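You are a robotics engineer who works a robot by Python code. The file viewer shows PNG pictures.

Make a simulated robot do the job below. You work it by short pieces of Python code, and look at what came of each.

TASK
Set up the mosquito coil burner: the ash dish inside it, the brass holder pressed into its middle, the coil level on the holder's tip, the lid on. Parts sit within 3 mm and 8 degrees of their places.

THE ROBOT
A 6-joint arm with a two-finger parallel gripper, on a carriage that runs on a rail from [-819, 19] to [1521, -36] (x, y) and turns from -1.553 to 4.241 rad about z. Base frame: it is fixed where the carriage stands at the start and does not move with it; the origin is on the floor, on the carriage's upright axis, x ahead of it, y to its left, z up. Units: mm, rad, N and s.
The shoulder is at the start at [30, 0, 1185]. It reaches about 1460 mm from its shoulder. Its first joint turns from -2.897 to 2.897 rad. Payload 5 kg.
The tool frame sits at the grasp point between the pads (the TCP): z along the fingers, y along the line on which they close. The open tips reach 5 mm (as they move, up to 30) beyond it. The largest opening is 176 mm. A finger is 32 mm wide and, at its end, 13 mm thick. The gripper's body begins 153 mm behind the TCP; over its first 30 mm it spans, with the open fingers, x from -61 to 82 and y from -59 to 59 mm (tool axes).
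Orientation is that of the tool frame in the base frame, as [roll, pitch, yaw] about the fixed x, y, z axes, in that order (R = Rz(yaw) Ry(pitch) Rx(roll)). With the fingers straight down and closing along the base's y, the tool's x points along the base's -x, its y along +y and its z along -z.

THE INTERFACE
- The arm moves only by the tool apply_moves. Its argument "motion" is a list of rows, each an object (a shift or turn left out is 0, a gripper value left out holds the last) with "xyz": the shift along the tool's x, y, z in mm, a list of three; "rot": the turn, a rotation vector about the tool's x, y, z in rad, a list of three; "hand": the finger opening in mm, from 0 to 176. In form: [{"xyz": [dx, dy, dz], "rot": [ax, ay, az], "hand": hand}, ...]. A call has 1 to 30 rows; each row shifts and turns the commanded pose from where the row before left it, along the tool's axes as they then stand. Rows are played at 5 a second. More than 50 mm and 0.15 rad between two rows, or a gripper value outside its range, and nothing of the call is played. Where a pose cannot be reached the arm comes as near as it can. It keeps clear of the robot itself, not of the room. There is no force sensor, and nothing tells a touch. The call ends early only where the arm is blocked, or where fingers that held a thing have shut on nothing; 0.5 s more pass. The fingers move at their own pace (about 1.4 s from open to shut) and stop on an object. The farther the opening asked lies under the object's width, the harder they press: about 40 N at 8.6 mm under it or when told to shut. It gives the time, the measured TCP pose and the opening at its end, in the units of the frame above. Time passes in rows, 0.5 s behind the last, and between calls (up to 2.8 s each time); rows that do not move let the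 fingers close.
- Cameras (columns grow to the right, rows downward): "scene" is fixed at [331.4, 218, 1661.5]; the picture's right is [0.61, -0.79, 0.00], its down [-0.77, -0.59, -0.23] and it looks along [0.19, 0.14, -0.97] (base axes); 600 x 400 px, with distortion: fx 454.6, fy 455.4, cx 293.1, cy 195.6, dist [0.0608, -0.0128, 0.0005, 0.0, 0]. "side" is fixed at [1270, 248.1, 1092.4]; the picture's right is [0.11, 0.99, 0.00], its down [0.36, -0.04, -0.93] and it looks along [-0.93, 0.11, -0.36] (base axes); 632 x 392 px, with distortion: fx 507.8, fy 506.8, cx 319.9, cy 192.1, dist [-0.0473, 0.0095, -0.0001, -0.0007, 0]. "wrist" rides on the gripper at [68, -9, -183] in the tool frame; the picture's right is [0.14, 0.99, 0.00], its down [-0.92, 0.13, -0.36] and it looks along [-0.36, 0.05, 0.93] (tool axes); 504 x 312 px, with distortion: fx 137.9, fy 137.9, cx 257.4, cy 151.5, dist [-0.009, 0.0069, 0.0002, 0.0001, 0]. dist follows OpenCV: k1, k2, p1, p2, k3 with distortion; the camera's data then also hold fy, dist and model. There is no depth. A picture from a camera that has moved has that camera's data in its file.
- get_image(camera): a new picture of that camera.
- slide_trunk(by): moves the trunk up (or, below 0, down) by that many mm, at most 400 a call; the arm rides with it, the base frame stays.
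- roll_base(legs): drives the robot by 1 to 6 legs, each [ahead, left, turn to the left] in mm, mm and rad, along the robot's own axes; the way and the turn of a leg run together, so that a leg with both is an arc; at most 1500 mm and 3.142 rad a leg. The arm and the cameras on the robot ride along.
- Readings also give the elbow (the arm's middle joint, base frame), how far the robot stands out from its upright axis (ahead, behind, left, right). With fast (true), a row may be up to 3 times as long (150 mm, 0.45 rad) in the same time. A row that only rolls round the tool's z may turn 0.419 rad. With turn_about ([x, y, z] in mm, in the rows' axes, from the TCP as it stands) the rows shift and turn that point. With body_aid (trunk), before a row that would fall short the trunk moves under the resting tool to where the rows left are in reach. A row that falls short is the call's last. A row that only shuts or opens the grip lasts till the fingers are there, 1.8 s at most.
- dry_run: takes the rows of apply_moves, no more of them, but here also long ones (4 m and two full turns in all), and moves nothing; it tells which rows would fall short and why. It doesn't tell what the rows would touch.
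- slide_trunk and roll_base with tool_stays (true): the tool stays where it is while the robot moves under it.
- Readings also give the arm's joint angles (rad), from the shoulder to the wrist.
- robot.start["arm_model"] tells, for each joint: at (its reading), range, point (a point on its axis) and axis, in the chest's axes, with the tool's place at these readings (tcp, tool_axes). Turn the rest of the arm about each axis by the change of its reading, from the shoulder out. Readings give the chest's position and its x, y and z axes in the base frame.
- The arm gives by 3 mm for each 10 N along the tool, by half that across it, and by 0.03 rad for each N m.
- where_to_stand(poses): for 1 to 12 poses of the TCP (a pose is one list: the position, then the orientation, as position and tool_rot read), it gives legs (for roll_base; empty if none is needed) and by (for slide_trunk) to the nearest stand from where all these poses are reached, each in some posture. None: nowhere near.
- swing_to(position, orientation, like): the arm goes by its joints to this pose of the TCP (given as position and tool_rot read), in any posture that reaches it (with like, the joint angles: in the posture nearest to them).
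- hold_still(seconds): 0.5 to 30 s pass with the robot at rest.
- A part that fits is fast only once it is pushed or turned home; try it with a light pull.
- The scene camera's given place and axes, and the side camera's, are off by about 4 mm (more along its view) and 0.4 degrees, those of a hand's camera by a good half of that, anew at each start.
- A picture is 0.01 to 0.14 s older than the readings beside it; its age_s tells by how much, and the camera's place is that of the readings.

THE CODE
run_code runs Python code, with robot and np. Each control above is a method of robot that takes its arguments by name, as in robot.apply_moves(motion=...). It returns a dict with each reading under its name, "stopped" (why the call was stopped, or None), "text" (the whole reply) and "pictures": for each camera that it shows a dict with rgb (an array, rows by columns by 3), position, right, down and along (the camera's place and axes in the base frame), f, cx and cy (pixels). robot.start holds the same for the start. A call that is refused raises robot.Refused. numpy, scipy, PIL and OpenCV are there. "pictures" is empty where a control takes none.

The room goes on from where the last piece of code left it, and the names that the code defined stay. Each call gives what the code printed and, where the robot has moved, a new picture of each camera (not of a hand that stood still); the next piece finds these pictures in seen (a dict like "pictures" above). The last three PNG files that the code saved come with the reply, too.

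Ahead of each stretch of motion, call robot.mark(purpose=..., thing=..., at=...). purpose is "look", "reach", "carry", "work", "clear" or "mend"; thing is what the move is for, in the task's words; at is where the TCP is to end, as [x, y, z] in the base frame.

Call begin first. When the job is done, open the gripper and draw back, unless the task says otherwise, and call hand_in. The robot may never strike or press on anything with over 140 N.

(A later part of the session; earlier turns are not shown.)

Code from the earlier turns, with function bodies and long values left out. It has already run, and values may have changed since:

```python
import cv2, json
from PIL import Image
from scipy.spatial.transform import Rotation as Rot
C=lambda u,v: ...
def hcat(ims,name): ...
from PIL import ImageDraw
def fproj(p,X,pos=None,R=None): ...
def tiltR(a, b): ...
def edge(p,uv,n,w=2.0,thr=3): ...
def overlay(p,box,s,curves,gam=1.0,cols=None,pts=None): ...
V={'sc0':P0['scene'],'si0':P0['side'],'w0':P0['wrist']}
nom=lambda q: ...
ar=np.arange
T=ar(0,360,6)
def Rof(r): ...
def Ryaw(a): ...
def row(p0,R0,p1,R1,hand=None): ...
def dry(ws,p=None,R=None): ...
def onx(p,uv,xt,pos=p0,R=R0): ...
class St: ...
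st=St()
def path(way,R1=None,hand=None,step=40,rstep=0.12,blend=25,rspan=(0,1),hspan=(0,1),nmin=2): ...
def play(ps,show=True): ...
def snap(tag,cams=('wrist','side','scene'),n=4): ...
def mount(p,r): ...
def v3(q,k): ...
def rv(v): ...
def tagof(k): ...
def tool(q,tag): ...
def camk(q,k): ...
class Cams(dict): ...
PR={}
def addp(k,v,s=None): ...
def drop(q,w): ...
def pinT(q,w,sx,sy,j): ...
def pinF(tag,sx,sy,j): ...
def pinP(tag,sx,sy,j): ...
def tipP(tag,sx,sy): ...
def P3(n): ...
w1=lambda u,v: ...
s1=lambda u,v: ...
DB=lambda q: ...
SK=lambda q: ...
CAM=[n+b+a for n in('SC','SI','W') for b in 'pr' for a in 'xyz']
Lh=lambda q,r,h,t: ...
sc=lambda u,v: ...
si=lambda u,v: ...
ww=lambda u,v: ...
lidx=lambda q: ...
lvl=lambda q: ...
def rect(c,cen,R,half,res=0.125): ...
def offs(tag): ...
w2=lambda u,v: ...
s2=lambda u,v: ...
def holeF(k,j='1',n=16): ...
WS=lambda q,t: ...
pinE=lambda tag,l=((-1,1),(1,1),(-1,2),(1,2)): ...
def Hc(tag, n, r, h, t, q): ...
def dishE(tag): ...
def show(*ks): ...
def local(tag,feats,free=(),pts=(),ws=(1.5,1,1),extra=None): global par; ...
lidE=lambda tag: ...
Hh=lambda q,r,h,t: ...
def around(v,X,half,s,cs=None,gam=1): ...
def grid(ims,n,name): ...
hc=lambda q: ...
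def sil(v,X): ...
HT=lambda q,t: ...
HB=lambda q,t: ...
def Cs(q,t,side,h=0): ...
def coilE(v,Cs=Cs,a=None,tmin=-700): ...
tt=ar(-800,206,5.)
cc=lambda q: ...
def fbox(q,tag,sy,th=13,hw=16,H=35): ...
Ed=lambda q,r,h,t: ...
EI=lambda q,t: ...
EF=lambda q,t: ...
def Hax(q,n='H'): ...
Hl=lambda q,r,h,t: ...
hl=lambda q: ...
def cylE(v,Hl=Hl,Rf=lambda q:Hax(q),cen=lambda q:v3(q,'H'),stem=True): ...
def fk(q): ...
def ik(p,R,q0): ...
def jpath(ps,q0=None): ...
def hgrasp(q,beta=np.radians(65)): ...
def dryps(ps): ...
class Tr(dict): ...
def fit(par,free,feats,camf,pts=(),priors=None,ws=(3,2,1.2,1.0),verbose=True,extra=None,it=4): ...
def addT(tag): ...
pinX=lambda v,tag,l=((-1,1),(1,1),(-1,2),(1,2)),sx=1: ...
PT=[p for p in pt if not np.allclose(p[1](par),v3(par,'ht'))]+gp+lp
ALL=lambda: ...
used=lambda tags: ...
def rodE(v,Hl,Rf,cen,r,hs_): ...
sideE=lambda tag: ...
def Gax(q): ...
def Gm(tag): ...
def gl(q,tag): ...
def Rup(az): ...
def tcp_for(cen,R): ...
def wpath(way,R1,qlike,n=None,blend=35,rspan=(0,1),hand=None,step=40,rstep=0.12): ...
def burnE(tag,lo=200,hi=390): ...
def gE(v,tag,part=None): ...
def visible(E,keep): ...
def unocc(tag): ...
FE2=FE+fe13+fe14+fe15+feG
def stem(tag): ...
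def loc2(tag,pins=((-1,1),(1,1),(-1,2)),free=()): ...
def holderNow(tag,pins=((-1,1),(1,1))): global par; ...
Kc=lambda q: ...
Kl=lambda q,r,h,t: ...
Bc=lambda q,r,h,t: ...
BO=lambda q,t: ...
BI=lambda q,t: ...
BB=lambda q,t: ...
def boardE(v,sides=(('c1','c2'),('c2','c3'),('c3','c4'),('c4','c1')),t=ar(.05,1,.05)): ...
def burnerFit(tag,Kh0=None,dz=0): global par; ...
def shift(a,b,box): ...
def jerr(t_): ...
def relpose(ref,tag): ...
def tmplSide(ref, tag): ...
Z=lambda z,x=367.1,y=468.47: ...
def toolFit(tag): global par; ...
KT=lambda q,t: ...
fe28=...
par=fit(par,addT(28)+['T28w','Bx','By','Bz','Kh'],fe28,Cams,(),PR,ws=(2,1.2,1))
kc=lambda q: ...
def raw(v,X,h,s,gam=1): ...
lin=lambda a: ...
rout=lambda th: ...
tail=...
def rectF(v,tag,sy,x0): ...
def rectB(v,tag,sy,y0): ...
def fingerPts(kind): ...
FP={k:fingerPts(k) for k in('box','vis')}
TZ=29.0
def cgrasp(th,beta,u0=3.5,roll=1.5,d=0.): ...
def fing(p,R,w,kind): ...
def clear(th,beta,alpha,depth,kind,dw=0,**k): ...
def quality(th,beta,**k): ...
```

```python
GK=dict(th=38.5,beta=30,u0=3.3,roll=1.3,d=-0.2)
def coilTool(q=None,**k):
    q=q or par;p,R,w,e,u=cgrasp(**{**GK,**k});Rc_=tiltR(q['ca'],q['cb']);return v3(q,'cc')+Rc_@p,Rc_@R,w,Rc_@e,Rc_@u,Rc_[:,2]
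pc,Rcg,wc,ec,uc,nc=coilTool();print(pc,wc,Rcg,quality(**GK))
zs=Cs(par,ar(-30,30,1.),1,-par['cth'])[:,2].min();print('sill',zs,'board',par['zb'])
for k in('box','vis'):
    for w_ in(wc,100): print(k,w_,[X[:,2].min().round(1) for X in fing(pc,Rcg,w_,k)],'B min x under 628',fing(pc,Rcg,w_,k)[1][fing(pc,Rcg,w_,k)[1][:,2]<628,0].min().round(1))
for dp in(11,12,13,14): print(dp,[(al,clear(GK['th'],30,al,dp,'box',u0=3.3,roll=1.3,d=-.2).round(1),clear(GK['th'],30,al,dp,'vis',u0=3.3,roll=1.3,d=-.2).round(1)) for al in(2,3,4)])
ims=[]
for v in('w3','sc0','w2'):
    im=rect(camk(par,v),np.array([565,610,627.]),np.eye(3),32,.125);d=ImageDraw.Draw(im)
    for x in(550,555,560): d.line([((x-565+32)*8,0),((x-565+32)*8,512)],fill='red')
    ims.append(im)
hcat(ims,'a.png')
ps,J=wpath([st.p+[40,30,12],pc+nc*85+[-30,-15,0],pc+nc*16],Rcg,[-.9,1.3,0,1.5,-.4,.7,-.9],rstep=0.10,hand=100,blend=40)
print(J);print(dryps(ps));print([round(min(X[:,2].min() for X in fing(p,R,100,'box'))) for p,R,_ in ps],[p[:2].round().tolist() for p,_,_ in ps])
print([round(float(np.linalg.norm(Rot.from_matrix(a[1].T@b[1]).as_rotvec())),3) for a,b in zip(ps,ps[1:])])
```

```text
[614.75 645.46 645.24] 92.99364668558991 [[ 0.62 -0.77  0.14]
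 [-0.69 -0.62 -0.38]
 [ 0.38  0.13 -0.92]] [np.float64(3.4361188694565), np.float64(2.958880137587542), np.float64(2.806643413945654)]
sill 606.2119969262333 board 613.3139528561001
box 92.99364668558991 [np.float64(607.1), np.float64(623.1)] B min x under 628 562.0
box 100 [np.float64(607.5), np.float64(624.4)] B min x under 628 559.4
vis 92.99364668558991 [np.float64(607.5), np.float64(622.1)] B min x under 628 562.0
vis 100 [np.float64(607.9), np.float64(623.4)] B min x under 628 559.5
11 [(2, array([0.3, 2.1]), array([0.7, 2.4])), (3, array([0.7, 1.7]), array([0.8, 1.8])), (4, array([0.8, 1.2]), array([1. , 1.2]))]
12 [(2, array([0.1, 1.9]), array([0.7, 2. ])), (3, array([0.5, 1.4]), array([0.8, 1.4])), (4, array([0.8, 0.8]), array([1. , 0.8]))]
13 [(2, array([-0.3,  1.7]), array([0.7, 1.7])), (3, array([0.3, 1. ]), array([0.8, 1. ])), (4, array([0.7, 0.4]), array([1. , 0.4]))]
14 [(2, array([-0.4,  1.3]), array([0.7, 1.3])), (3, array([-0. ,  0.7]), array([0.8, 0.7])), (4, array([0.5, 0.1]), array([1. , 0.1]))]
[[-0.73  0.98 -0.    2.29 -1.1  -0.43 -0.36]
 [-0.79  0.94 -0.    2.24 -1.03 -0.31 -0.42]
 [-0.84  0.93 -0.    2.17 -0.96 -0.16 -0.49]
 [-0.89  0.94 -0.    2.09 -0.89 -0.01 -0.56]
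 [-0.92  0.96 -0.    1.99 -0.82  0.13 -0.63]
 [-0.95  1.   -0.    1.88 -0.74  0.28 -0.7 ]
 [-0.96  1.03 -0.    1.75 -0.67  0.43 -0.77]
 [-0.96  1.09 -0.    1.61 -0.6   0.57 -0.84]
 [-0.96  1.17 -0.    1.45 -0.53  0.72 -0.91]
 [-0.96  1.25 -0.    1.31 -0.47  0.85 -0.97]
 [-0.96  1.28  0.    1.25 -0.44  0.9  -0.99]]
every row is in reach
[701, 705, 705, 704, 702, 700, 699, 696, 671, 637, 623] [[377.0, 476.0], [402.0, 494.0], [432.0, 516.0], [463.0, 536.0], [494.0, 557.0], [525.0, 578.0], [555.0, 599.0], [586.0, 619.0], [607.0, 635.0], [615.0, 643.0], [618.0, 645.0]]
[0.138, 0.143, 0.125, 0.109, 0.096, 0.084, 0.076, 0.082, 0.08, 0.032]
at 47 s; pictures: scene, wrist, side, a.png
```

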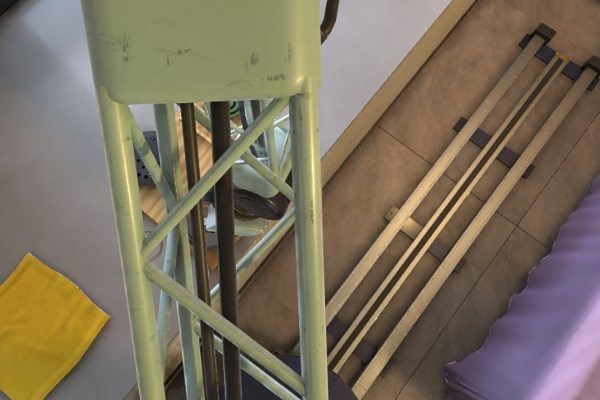

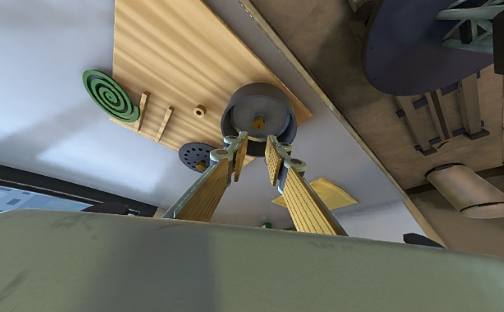

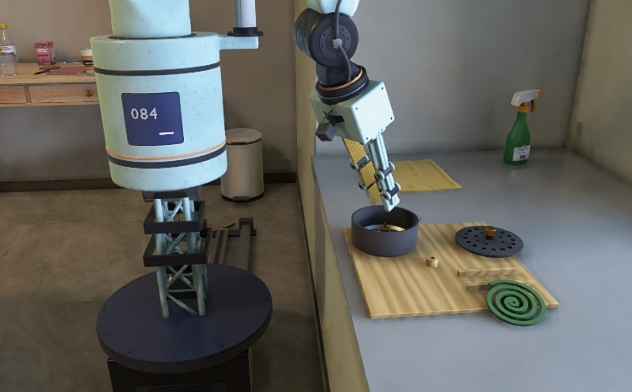

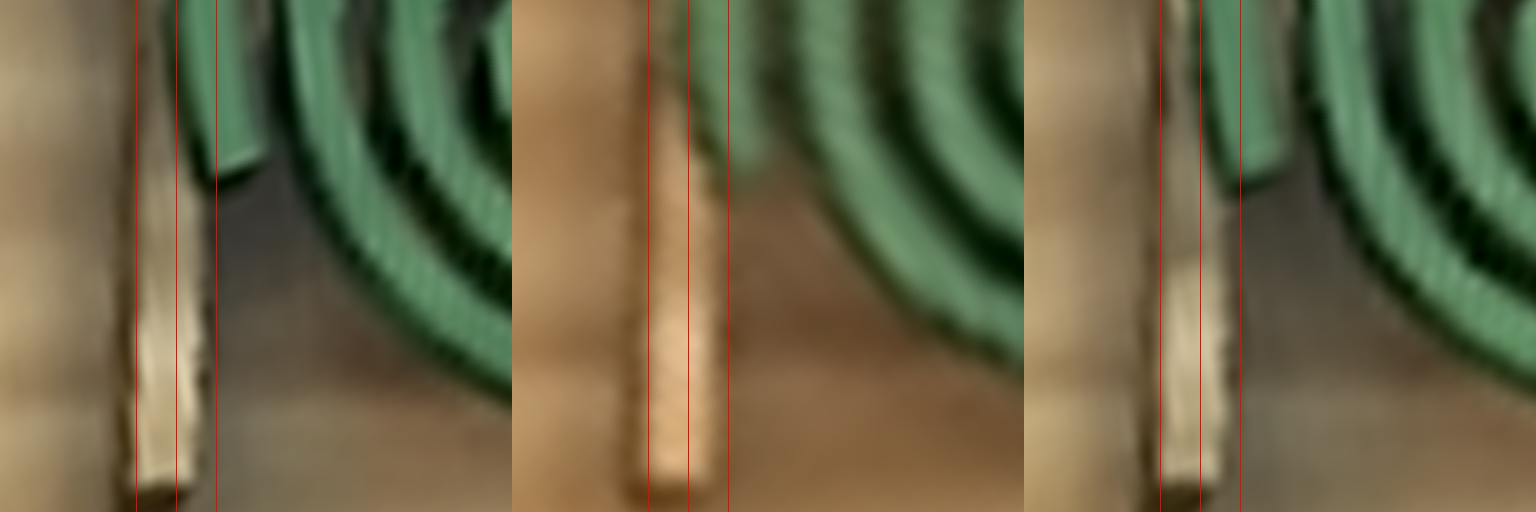

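```python
robot.mark(purpose='reach',thing='coil',at=[round(float(v),1) for v in pc])
bias=np.array([-0.3,-0.5,-1.0])
ps,J=wpath([st.p+[40,30,10],pc+nc*80+[-30,-15,0],pc+nc*19-bias],Rcg,[-.9,1.3,0,1.5,-.4,.7,-.9],rstep=0.10,hand=100,blend=40,n=13)
ps+=[(pc+nc*14-bias,Rcg,None)]
print(J[:,5],dryps(ps))
r=play(ps);snap(29);offs(29);print(r['joint angles'])
addT(29);addp('T29w',0,1)
cs=cc(par)+fbox(par,29,1)[:1]+fbox(par,29,-1)[:1]
hcat([around('w29',v3(par,'cc'),50,8,cs),around('si29',v3(par,'cc')+[0,0,20],50,8,cs)],'a.png')
```

```text
[-0.44 -0.34 -0.22 -0.09  0.03  0.15  0.27  0.39  0.51  0.63  0.76  0.86
  0.9 ] every row is in reach
rows 14 stopped None t 50.6 cmd [617.9  645.9  659.94] meas-cmd [-0.7  -0.3  -2.04] rot err mrad [ 1.86  0.54 -0.66] w 99.5
off [ 0.32 -0.25 -1.96] [0.17 0.22 0.04]
[-0.96, 1.288, 0.0, 1.248, -0.44, 0.897, -0.99]
at 51 s; pictures: scene, wrist, side, a.png
```

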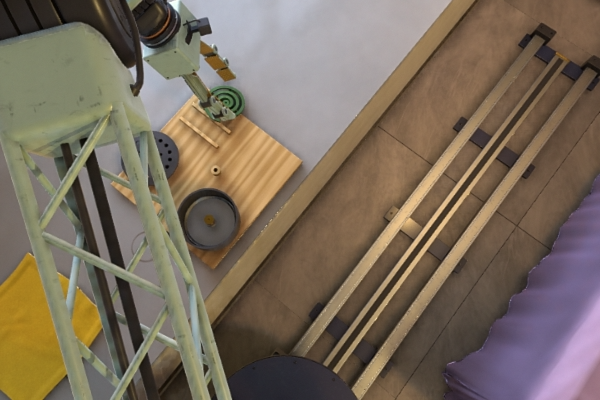

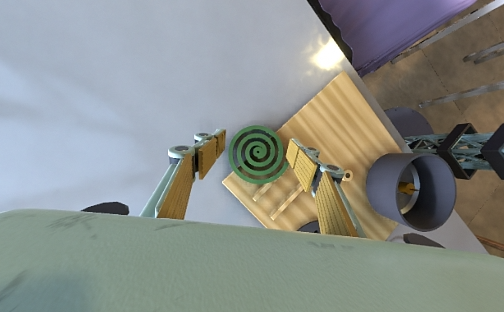

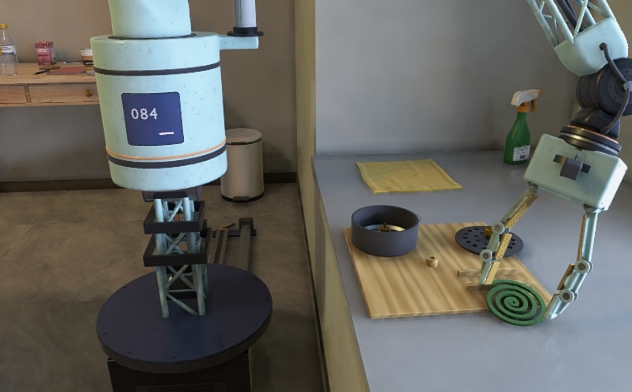

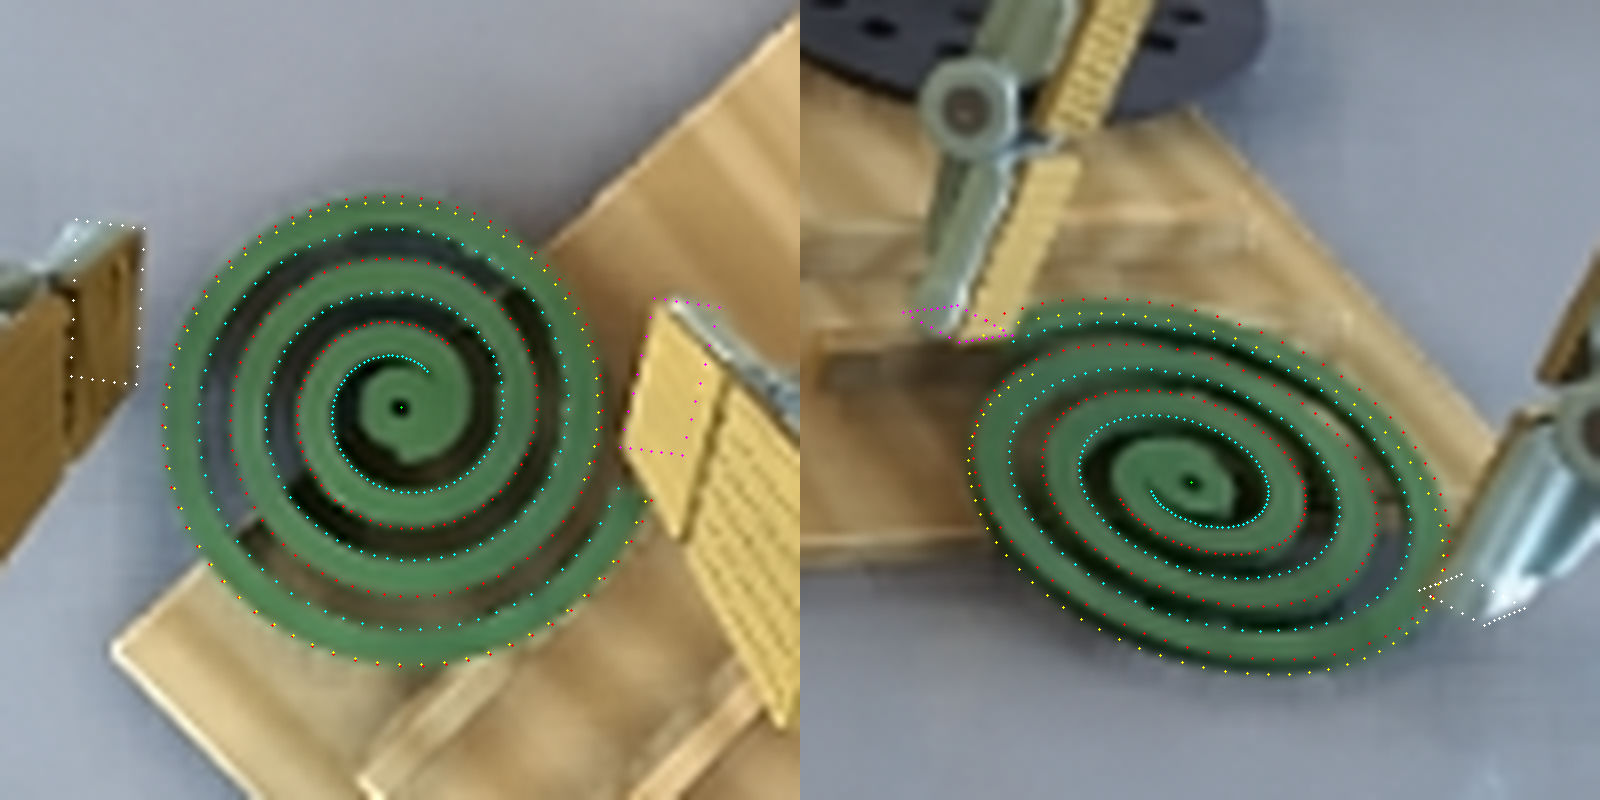

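```python
def coilAll(v,Cs=Cs):
    t=ar(-720,196,10.);return [(v,lambda q,t:Cs(q,t,1),t),(v,lambda q,t:Cs(q,t,-1),t)]
fe29=pinX('si29',29)+coilE('w29')+boardE('w29',(('c1','c2'),),np.r_[ar(.02,.07,.02),ar(.45,.98,.04)])+[('w29',WS,ar(0,360,40)),('w29',BI,ar(-40,110,8)),('w29',BB,ar(-20,90,8)),('w29',BO,ar(170,250,8)),
('si29',BO,ar(90,250,8)),('si29',BB,ar(-90,60,8)),('sc29',BI,ar(-180,110,8)),('sc29',BO,ar(-10,100,8)),('sc29',BB,ar(215,315,10))]
FE3=FE2+fe28+fe29
TAGS=(0,1,2,3,4,7,8,11,12,13,14,15,28,29)
par=fit(par,used(TAGS)+['Bx','By','Bz'],FE3,Cams,PT,PR,ws=(1.5,1.1,1),extra=lambda q:lvl(q)+[(q['Bz']-q['bz'])/.05],verbose=False,it=3)
show('bx','by','Bx','By','Bz','zb','bRi','gtz','T29px','T29py','T29pz','T29rx','T29ry','T29rz','T29w',*CAM[12:]);show('ccx','ccy','ccz','ca','cb','cr0','cp','cw','cth','gL','gyp')
print(fit.rms[len(FE2):len(FE3)])
pc,Rcg,wc,ec,uc,nc=coilTool()
def cerr(tag):
    T_,R=tool(par,tag);d=(T_+R@[-16,0,27])-(pc+Rcg@[-16,0,27]);print('err e,u,n',np.array([d@ec,d@uc,d@nc]),'rot',1000*np.array([ec,uc,nc])@Rot.from_matrix(R@Rcg.T).as_rotvec(),'meas-cmd',T_-st.p);return d
cerr(29)
hcat([around('w29',Bc(par,0,-20,0),30,12,kc(par)+[BI(par,T)],gam=.6),around('sc29',Bc(par,0,-20,0),36,10,kc(par)+[BI(par,T)],gam=.6)],'a.png')
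```

```text
bx=358.16, by=481.82, Bx=358.87, By=480.49, Bz=669.55, zb=613.40, bRi=63.74, gtz=28.37, T29px=-0.3224, T29py=-0.1328, T29pz=-0.2652, T29rx=-0.0001661, T29ry=0.000801, T29rz=0.001177, T29w=0.1629, Wpx=-0.1505, Wpy=0.5708, Wpz=0.4712, Wrx=0.002089, Wry=-0.002348, Wrz=-0.0002445 | sd [0.183, 0.167, 0.202, 0.183, 0.267, 0.733, 0.06, 0.433, 0.226, 0.204, 0.227, 0.001, 0.001, 0.001, 0.351, 0.179, 0.119, 0.324, 0.001, 0.0, 0.001]
ccx=609.00, ccy=641.70, ccz=620.18, ca=0.2045, cb=-0.004249, cr0=44.68, cp=14.13, cw=7.44, cth=4.27, gL=90.68, gyp=44.14 | sd [0.195, 0.201, 0.259, 0.001, 0.001, 0.054, 0.036, 0.05, 0.231, 1.799, 0.602]
[0.9, 1.0, 0.5, 0.4, 0.5, 0.7, 0.6, 0.4, 1.0, 0.3, 0.7, 0.6, 2.0, 1.0, 0.5, 0.7, 0.6, 0.4, 0.5, 0.6, 0.5, 0.4, 0.8, 1.2, 0.4, 0.5, 1.9, 1.0, 0.5, 0.4]
err e,u,n [ 0.45 -0.2  12.8 ] rot [0.29 1.09 1.16] meas-cmd [-0.   -0.38 -2.22]
at 51 s; pictures: a.png
```

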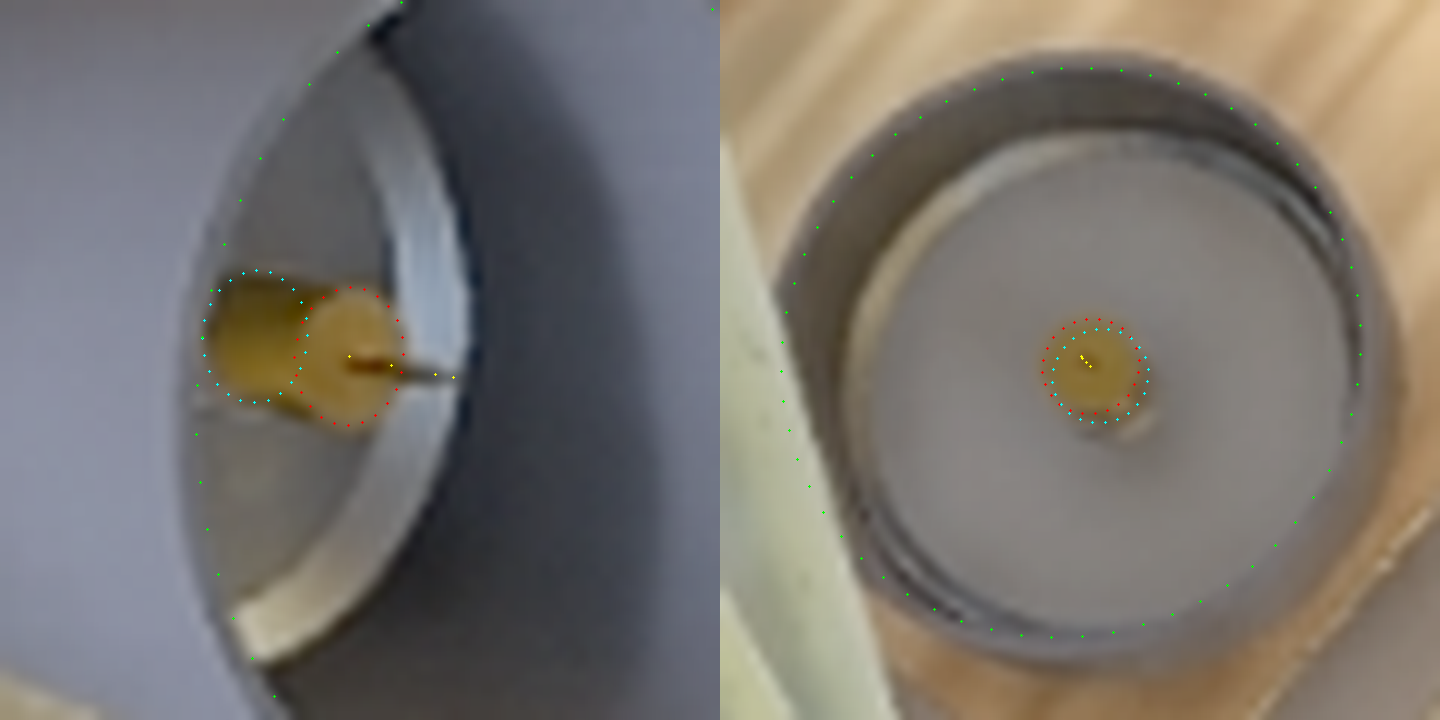

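```python
b0=st.p.copy()
r=play([(b0-nc*d+uc*0.2,Rcg,None) for d in(3,7,10.5,12.9)]);snap(30);offs(30)
def locC(tag,coil=True):
    w=f'w{tag}'
    local(tag,pinX(f'si{tag}',tag)+(coilE(w) if coil else [])+boardE(w,(('c1','c2'),),np.r_[ar(.02,.07,.02),ar(.45,.98,.04)])+boardE(w,(('c4','c1'),),ar(.86,.99,.02))+[(w,WS,ar(0,360,40)),(w,BI,ar(-40,110,8)),(w,BB,ar(-20,90,8))])
locC(30);cerr(30)
cs=cc(par)+fbox(par,30,1)[:1]+fbox(par,30,-1)[:1]
grid([around('w30',v3(par,'cc'),46,8,cs),around('si30',v3(par,'cc')+[0,0,10],46,8,cs),around('w30',v3(par,'cc'),46,8),around('si30',v3(par,'cc')+[0,0,10],46,8)],2,'a.png')
```

```text
rows 4 stopped None t 51.7 cmd [615.15 646.11 647.34] meas-cmd [-2.05 -0.61 -1.04] rot err mrad [ 1.65  0.54 -2.64] w 99.5
off [-0.63 -0.31 -0.92] [ 1.3   0.93 -1.57]
T30px=0.07±0.07, T30py=0.42±0.07, T30pz=0.04±0.12, T30rx=-0.0001±0.0008, T30ry=-0.0011±0.0006, T30rz=0.0001±0.0005, T30w=0.46±0.24
rms [0.7, 0.8, 0.6, 0.5, 0.7, 0.7, 0.5, 1.9, 0.6, 0.8, 1.1]
tool [614.59 646.23 646.46] [-369.45  359.46 2236.19]
err e,u,n [0.19 0.92 1.1 ] rot [ 1.07 -1.08 -1.19] meas-cmd [-0.56  0.11 -0.88]
at 52 s; pictures: scene, wrist, side, a.png
```

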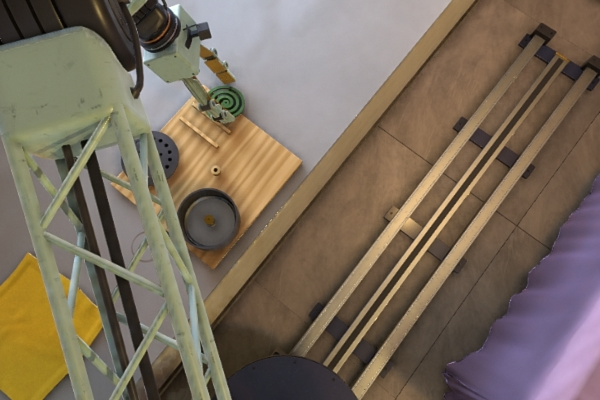

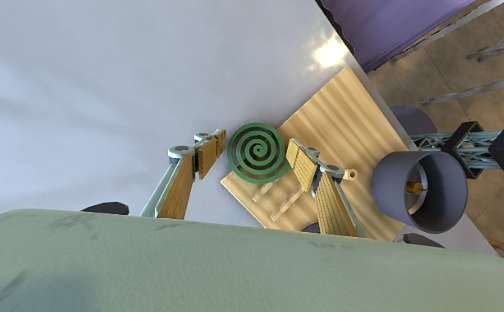

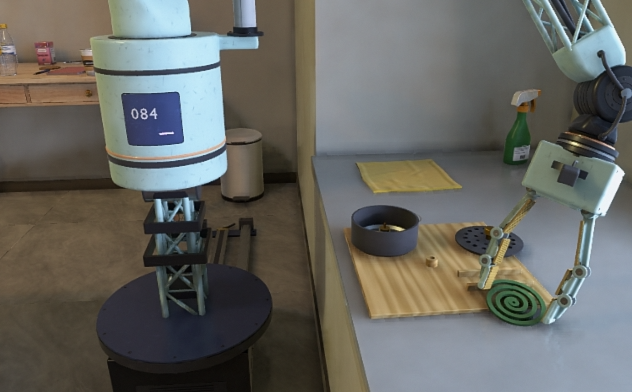

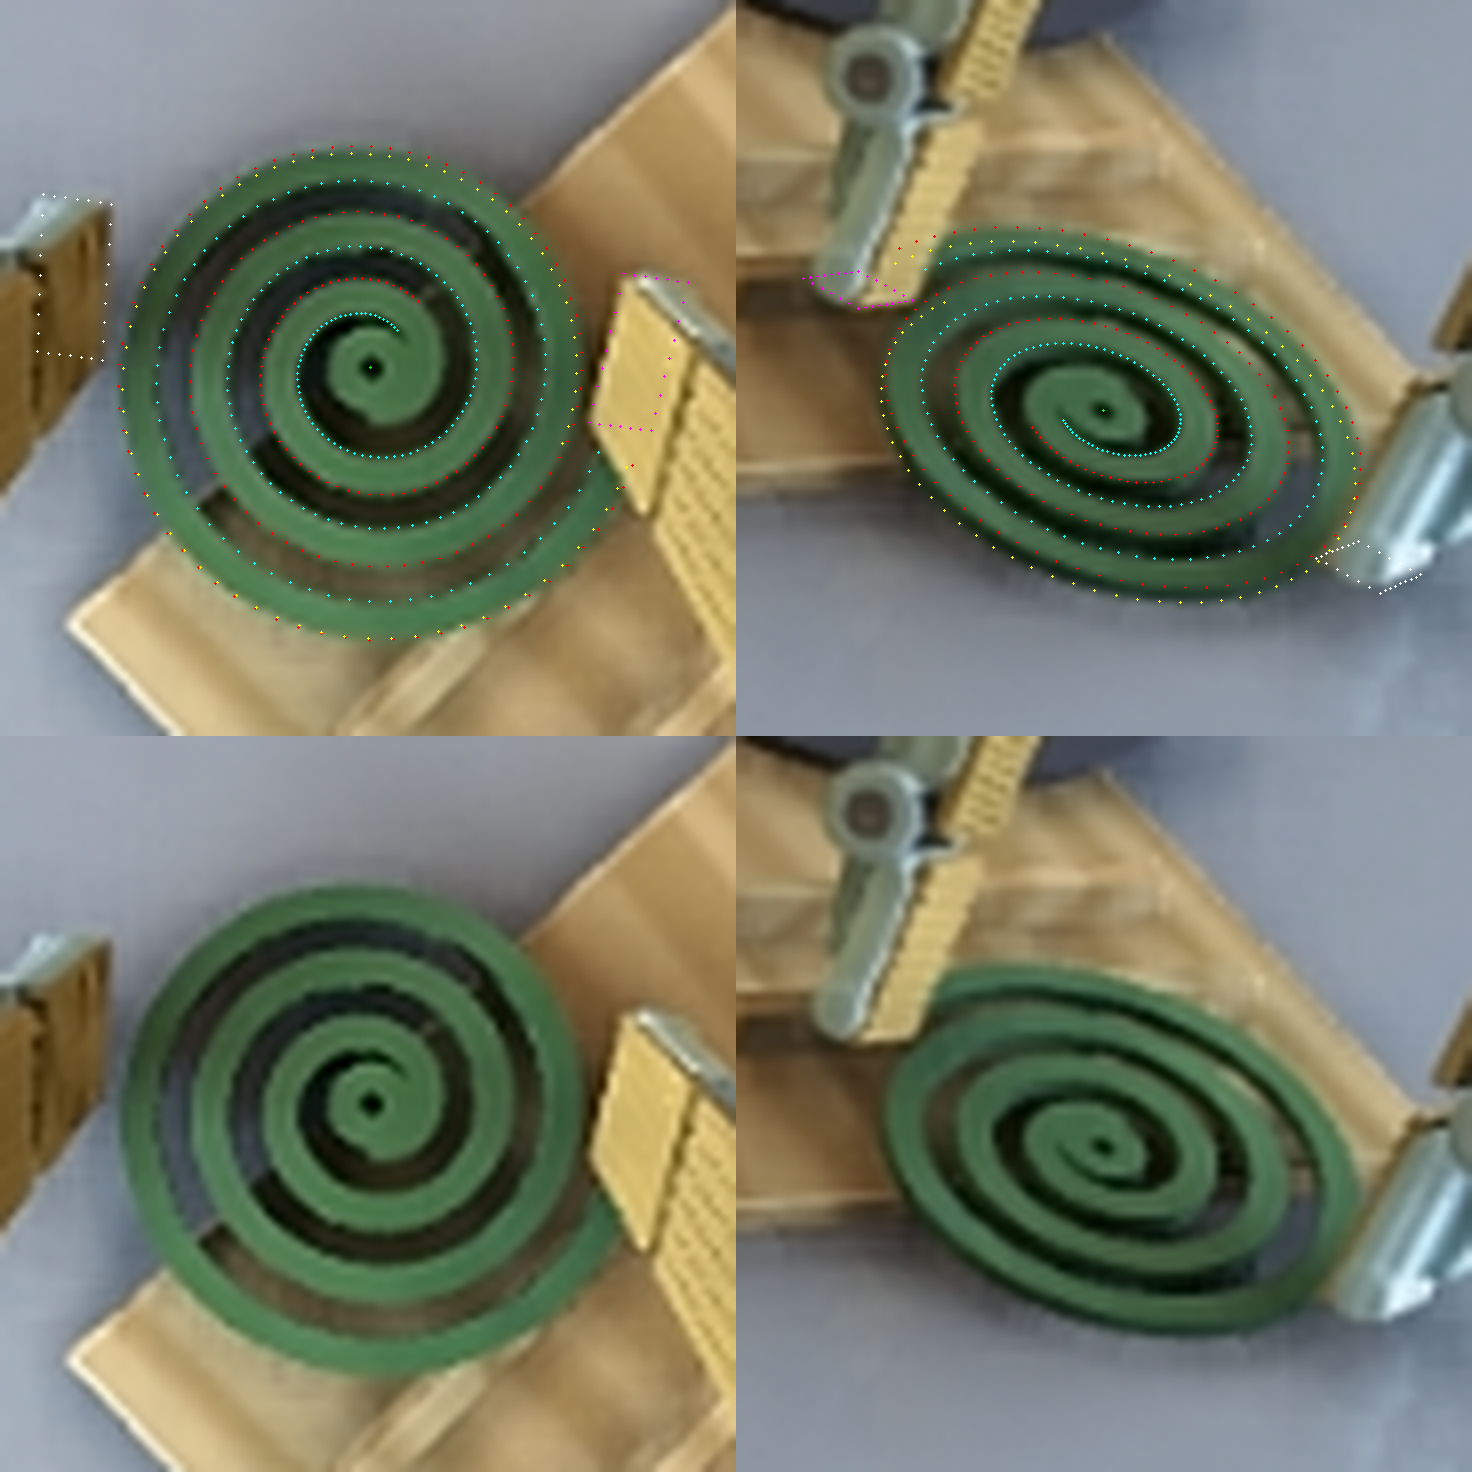

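```python
tg=st.p-0.7*uc-1.3*nc
r=play([(tg,Rcg,None),(tg,Rcg,None),(tg,Rcg,88.5)]);snap(31);offs(31)
locC(31,False);cerr(31)
# coil in the tool frame: hole (top face) at Q, rotation Qr about the planned one
pT,RT,_,_,_=cgrasp(**GK);RQ0=RT.T
for a_,x_ in zip('xyz',-RT.T@pT): par['Q'+a_]=float(x_);par['Qr'+a_]=0.
def Qpose(q,tag):
    T_,R=tool(q,tag);return T_+R@v3(q,'Q'),R@RQ0@rv(v3(q,'Qr'))
def Qs(tag):
    def f(q,t,side,h=0):
        t=np.atleast_1d(t);r=q['cr0']+q['cp']*t/360+side*q['cw']/2;tt=np.radians(t);c,R=Qpose(q,tag)
        return np.c_[r*np.cos(tt),r*np.sin(tt),h+0*tt]@R.T+c
    return f
def QE(v,tag):
    c,R=Qpose(par,tag);d=R.T@(camk(par,v)['position']-c);a=np.degrees(np.arctan2(d[1],d[0]))
    return visible(coilAll(v,Qs(tag)) if v[0]=='w' else coilE(v,Qs(tag),a),unocc(tag))
QK=['Qx','Qy','Qz','Qrx','Qry','Qrz'];print(v3(par,'Q'))
par=fit(par,QK,QE('w31',31)+QE('si31',31),Cams,ws=(2,1.2,1))
qc=lambda q,tag:[Qs(tag)(q,tt,1),Qs(tag)(q,tt,-1),Qpose(q,tag)[0][None]]
cs=qc(par,31)+fbox(par,31,1)[:1]+fbox(par,31,-1)[:1]
grid([around('w31',v3(par,'cc'),46,8,cs),around('si31',v3(par,'cc')+[0,0,10],46,8,cs),around('w31',v3(par,'cc'),46,8),around('si31',v3(par,'cc')+[0,0,10],46,8)],2,'a.png')
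```

```text
rows 3 stopped None t 52.6 cmd [615.32 645.57 645.97] meas-cmd [-0.82 -0.37 -0.27] rot err mrad [ 2.27 -0.14  2.74] w 92.4
off [-0.2  -0.16 -0.52] [2.19 0.4  1.37]
T31px=-0.36±0.14, T31py=0.16±0.12, T31pz=-0.30±0.14, T31rx=-0.0005±0.0008, T31ry=-0.0011±0.0007, T31rz=-0.0014±0.0006, T31w=-0.11±0.25
rms [0.6, 0.9, 0.5, 0.8, 0.6, 2.1, 0.5, 0.7, 1.3]
tool [614.75 645.57 645.15] [-370.13  358.57 2237.47]
err e,u,n [ 0.12  0.13 -0.14] rot [ 0.87 -1.54  0.27] meas-cmd [-0.56 -0.   -0.82]
[-10.54   3.43  23.57]
Qx=-10.47±0.07, Qy=3.41±0.05, Qz=23.44±0.07, Qrx=0.0017±0.0041, Qry=0.0085±0.0037, Qrz=0.0287±0.0163
rms [0.5, 0.8, 1.3, 0.4]
at 53 s; pictures: scene, wrist, side, a.png
```

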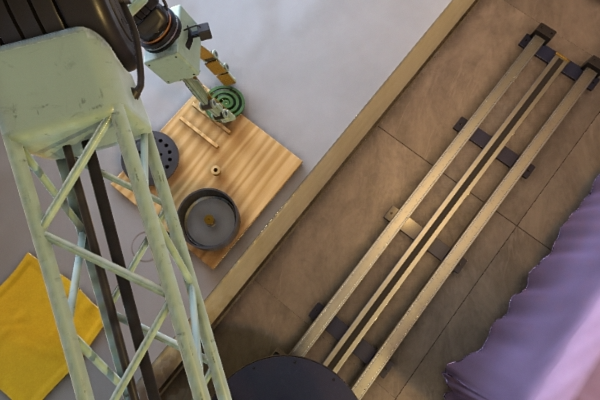

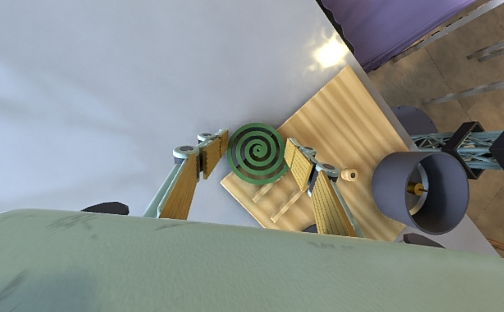

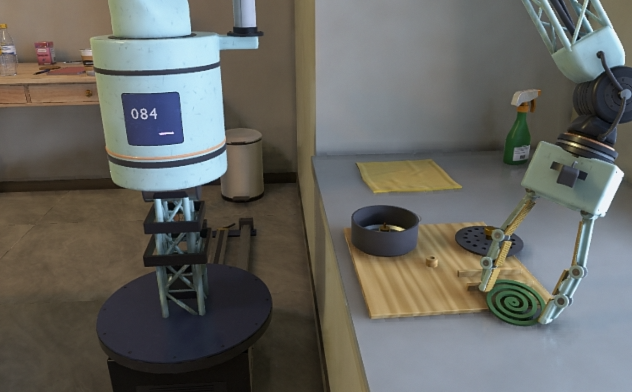

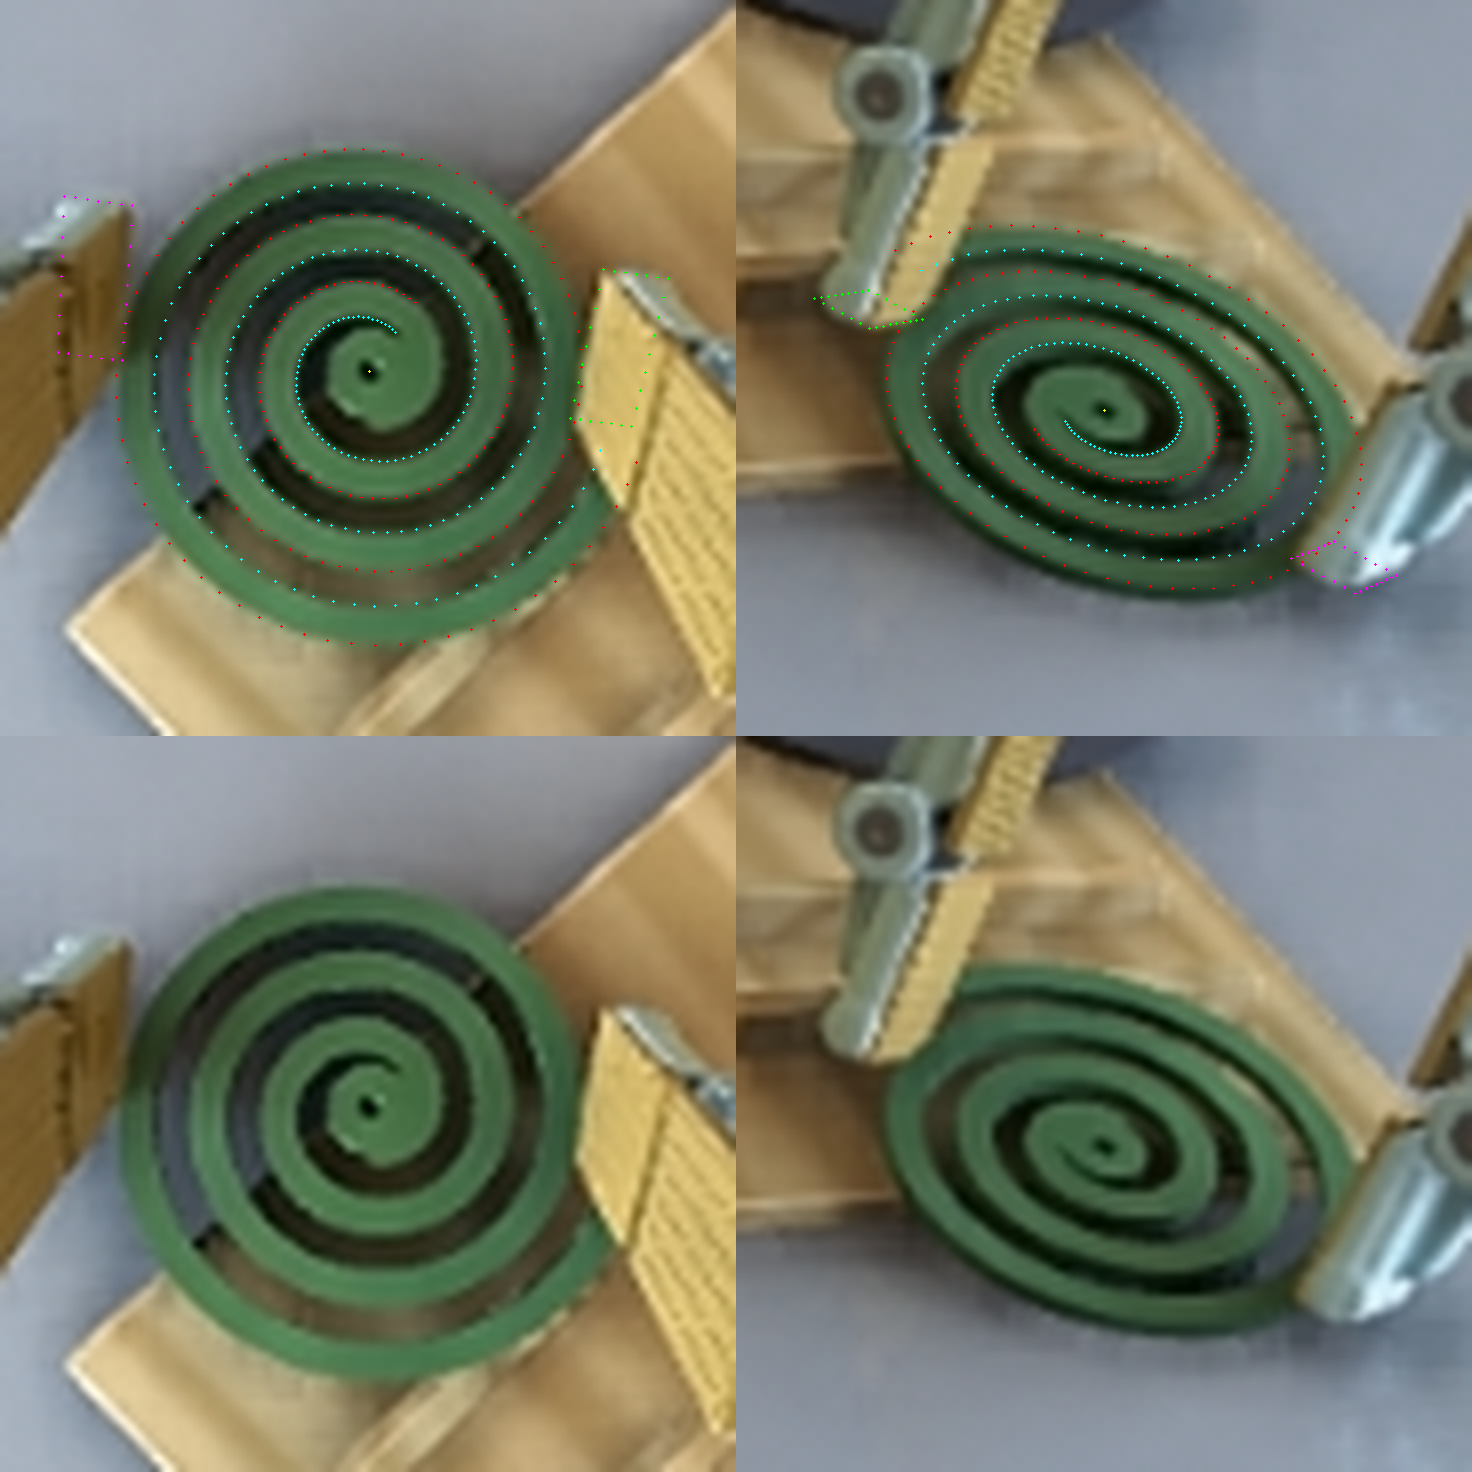

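```python
robot.mark(purpose='carry',thing='coil',at=[360,485,686])
r=play(path([st.p+[0,0,24]],step=8));snap(32);offs(32)
locC(32,False)
par=fit(par,QK,QE('w32',32)+QE('si32',32),Cams,ws=(2,1.2,1))
cs=qc(par,32)+fbox(par,32,1)[:1]+fbox(par,32,-1)[:1];X=Qpose(par,32)[0]
grid([around('w32',X,46,8,cs),around('si32',X+[0,0,10],46,8,cs),raw('w32',X,10,36),around('si32',X+[0,0,10],46,8)],2,'a.png')
```

```text
rows 5 stopped None t 54.0 cmd [615.32 645.57 669.97] meas-cmd [-0.42  0.93  0.73] rot err mrad [ 2.27 -0.14  0.74] w 92.4
off [0.51 0.68 0.67] [ 2.58 -0.32  0.45]
T32px=-0.33±0.15, T32py=-0.16±0.13, T32pz=-0.72±0.14, T32rx=-0.0001±0.0008, T32ry=-0.0011±0.0007, T32rz=-0.0009±0.0007, T32w=-0.13±0.24
rms [0.4, 0.7, 0.6, 0.4, 1.0, 2.0, 0.5, 0.4, 1.0]
tool [615.5  646.09 669.92] [-370.47  357.29 2237.  ]
Qx=-10.77±0.07, Qy=3.58±0.05, Qz=23.78±0.07, Qrx=0.0108±0.0041, Qry=0.0142±0.0037, Qrz=0.0678±0.0409
rms [0.6, 1.1, 1.4, 0.8]
at 54 s; pictures: scene, wrist, side, a.png
```

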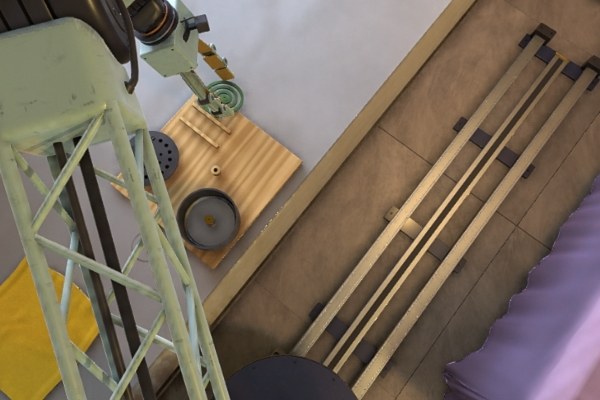

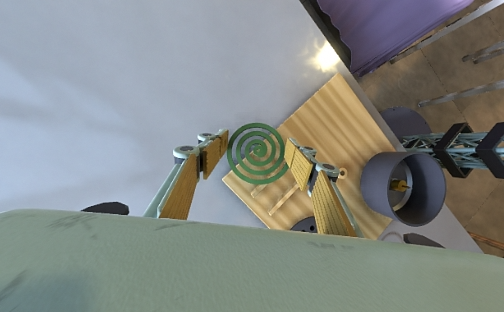

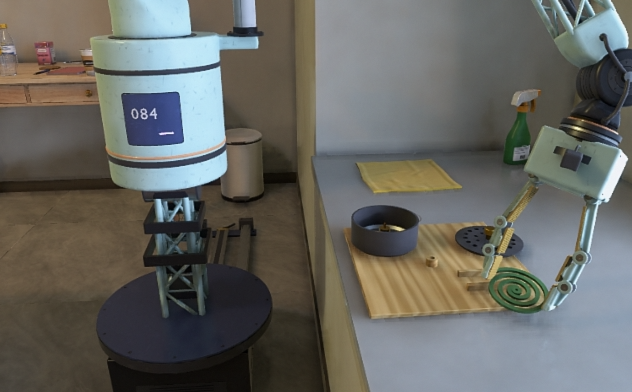

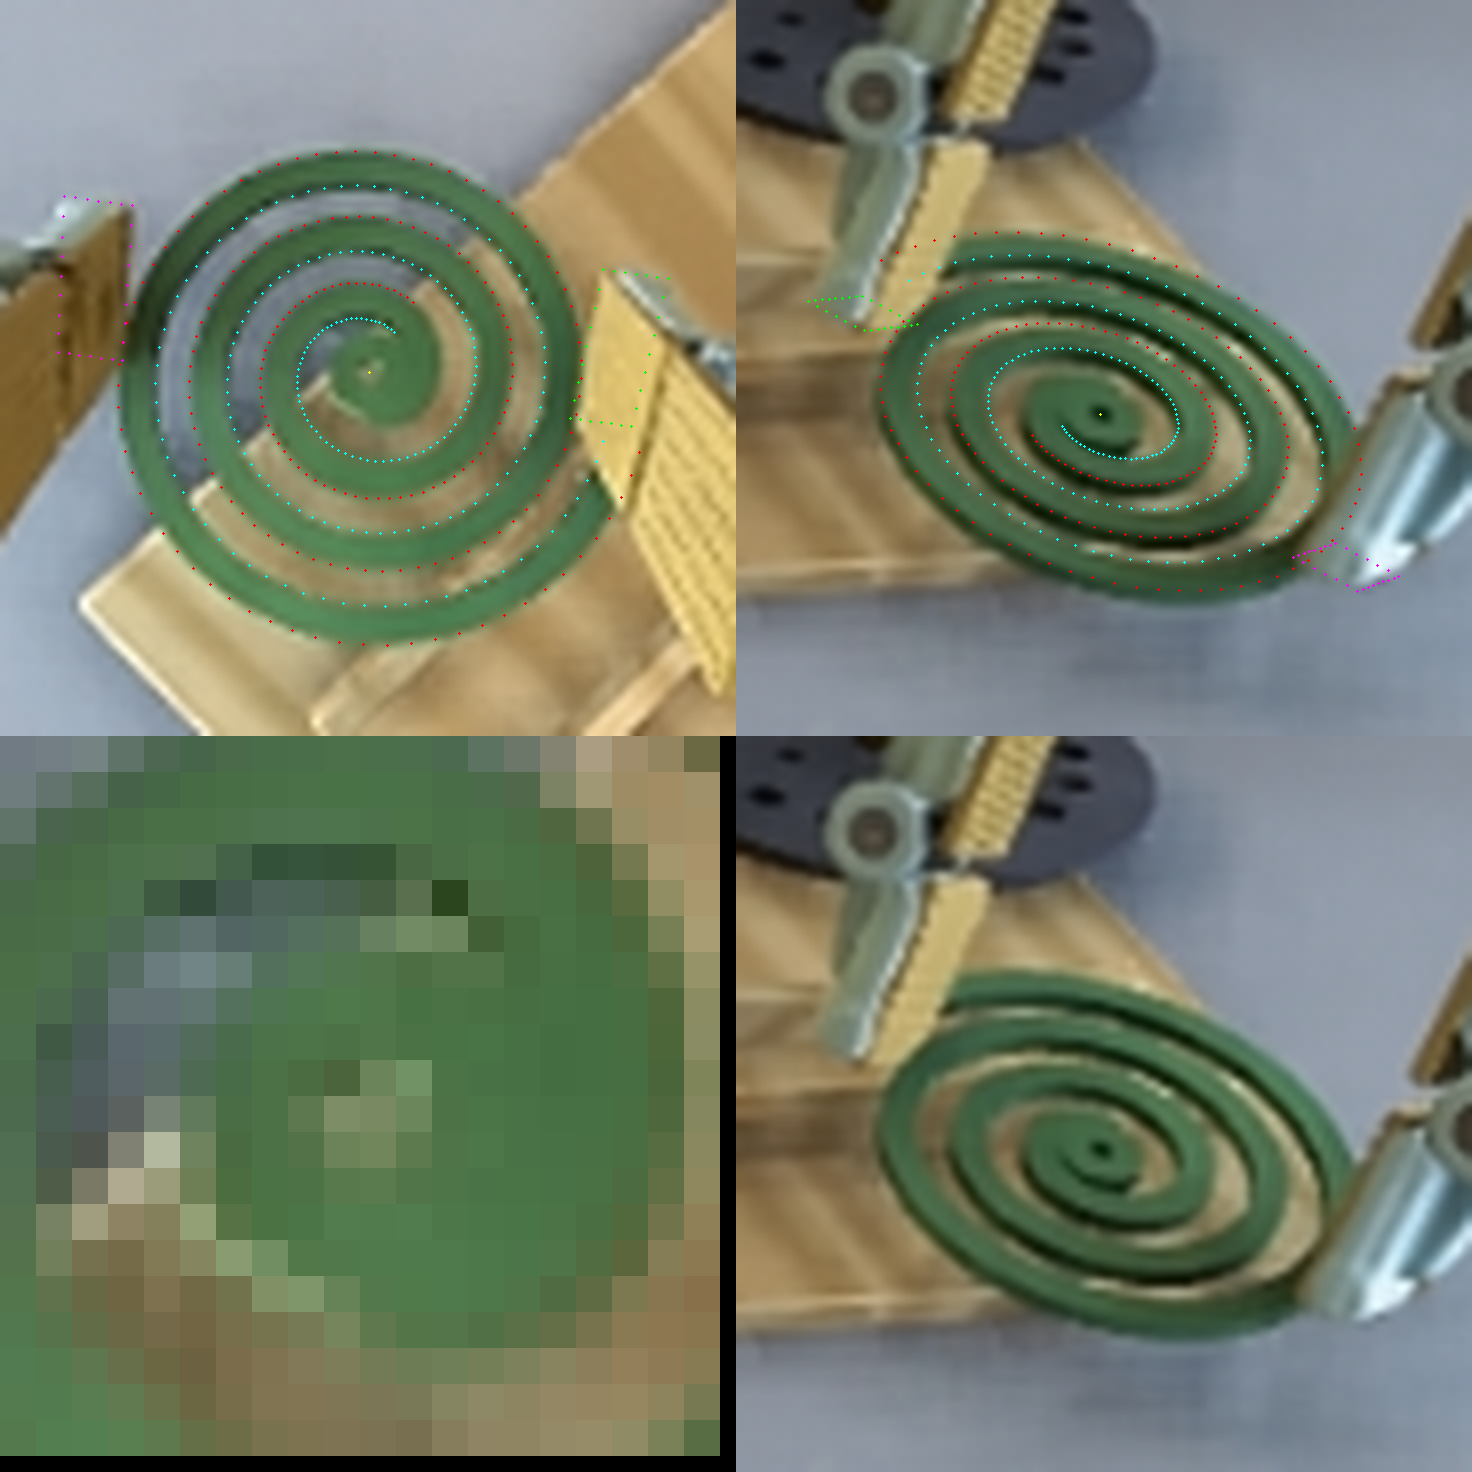

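```python
par['Qrz']=0.;PR['Qrz']=(0,.01)
_,_,_,e0,u0v=cgrasp(**GK)
def placePose(depth,alpha=3.3,off=(0,0)):
    R=rv(-u0v*np.radians(alpha))@RT   # tool attitude
    hb=v3(par,'Q')+RQ0@np.array([0,0,-par['cth']])
    return v3(par,'B')+[off[0],off[1],-depth]-R@hb,R
ph,Rp=placePose(-13)
ps=path([st.p+[-12,-8,62],ph+[25,15,22],ph+[0,0,8]-bias],Rp,step=30,blend=45,rspan=(0,.8));ps+=[(ph+[0,0,3]-bias,Rp,None),(ph-bias,Rp,None)]
print(len(ps),jpath(ps)[-1],dryps(ps),[round(min(X[:,2].min() for X in fing(p,R,93,'box'))) for p,R,_ in ps])
r=play(ps);snap(33);offs(33)
addT(33);addp('T33w',0,1)
cs=qc(par,33)+[BI(par,T),BO(par,T)];X=Qpose(par,33)[0]
grid([around('w33',X,52,7,cs),around('si33',X,40,9,cs),around('sc33',X,40,9,cs),around('w33',X,20,18,gam=.7)],2,'a.png')
```

```text
16 [-1.24  1.05  0.    2.09 -1.13  0.53  0.14] every row is in reach [642, 666, 688, 697, 699, 701, 703, 702, 701, 700, 699, 697, 690, 686, 681, 678]
rows 16 stopped None t 57.5 cmd [358.54 483.77 714.  ] meas-cmd [ 0.46  1.03 -1.4 ] rot err mrad [-0.74  0.58  1.59] w 92.4
off [ 0.68  1.08 -1.51] [-0.45  0.31  1.98]
at 58 s; pictures: scene, wrist, side, a.png
```

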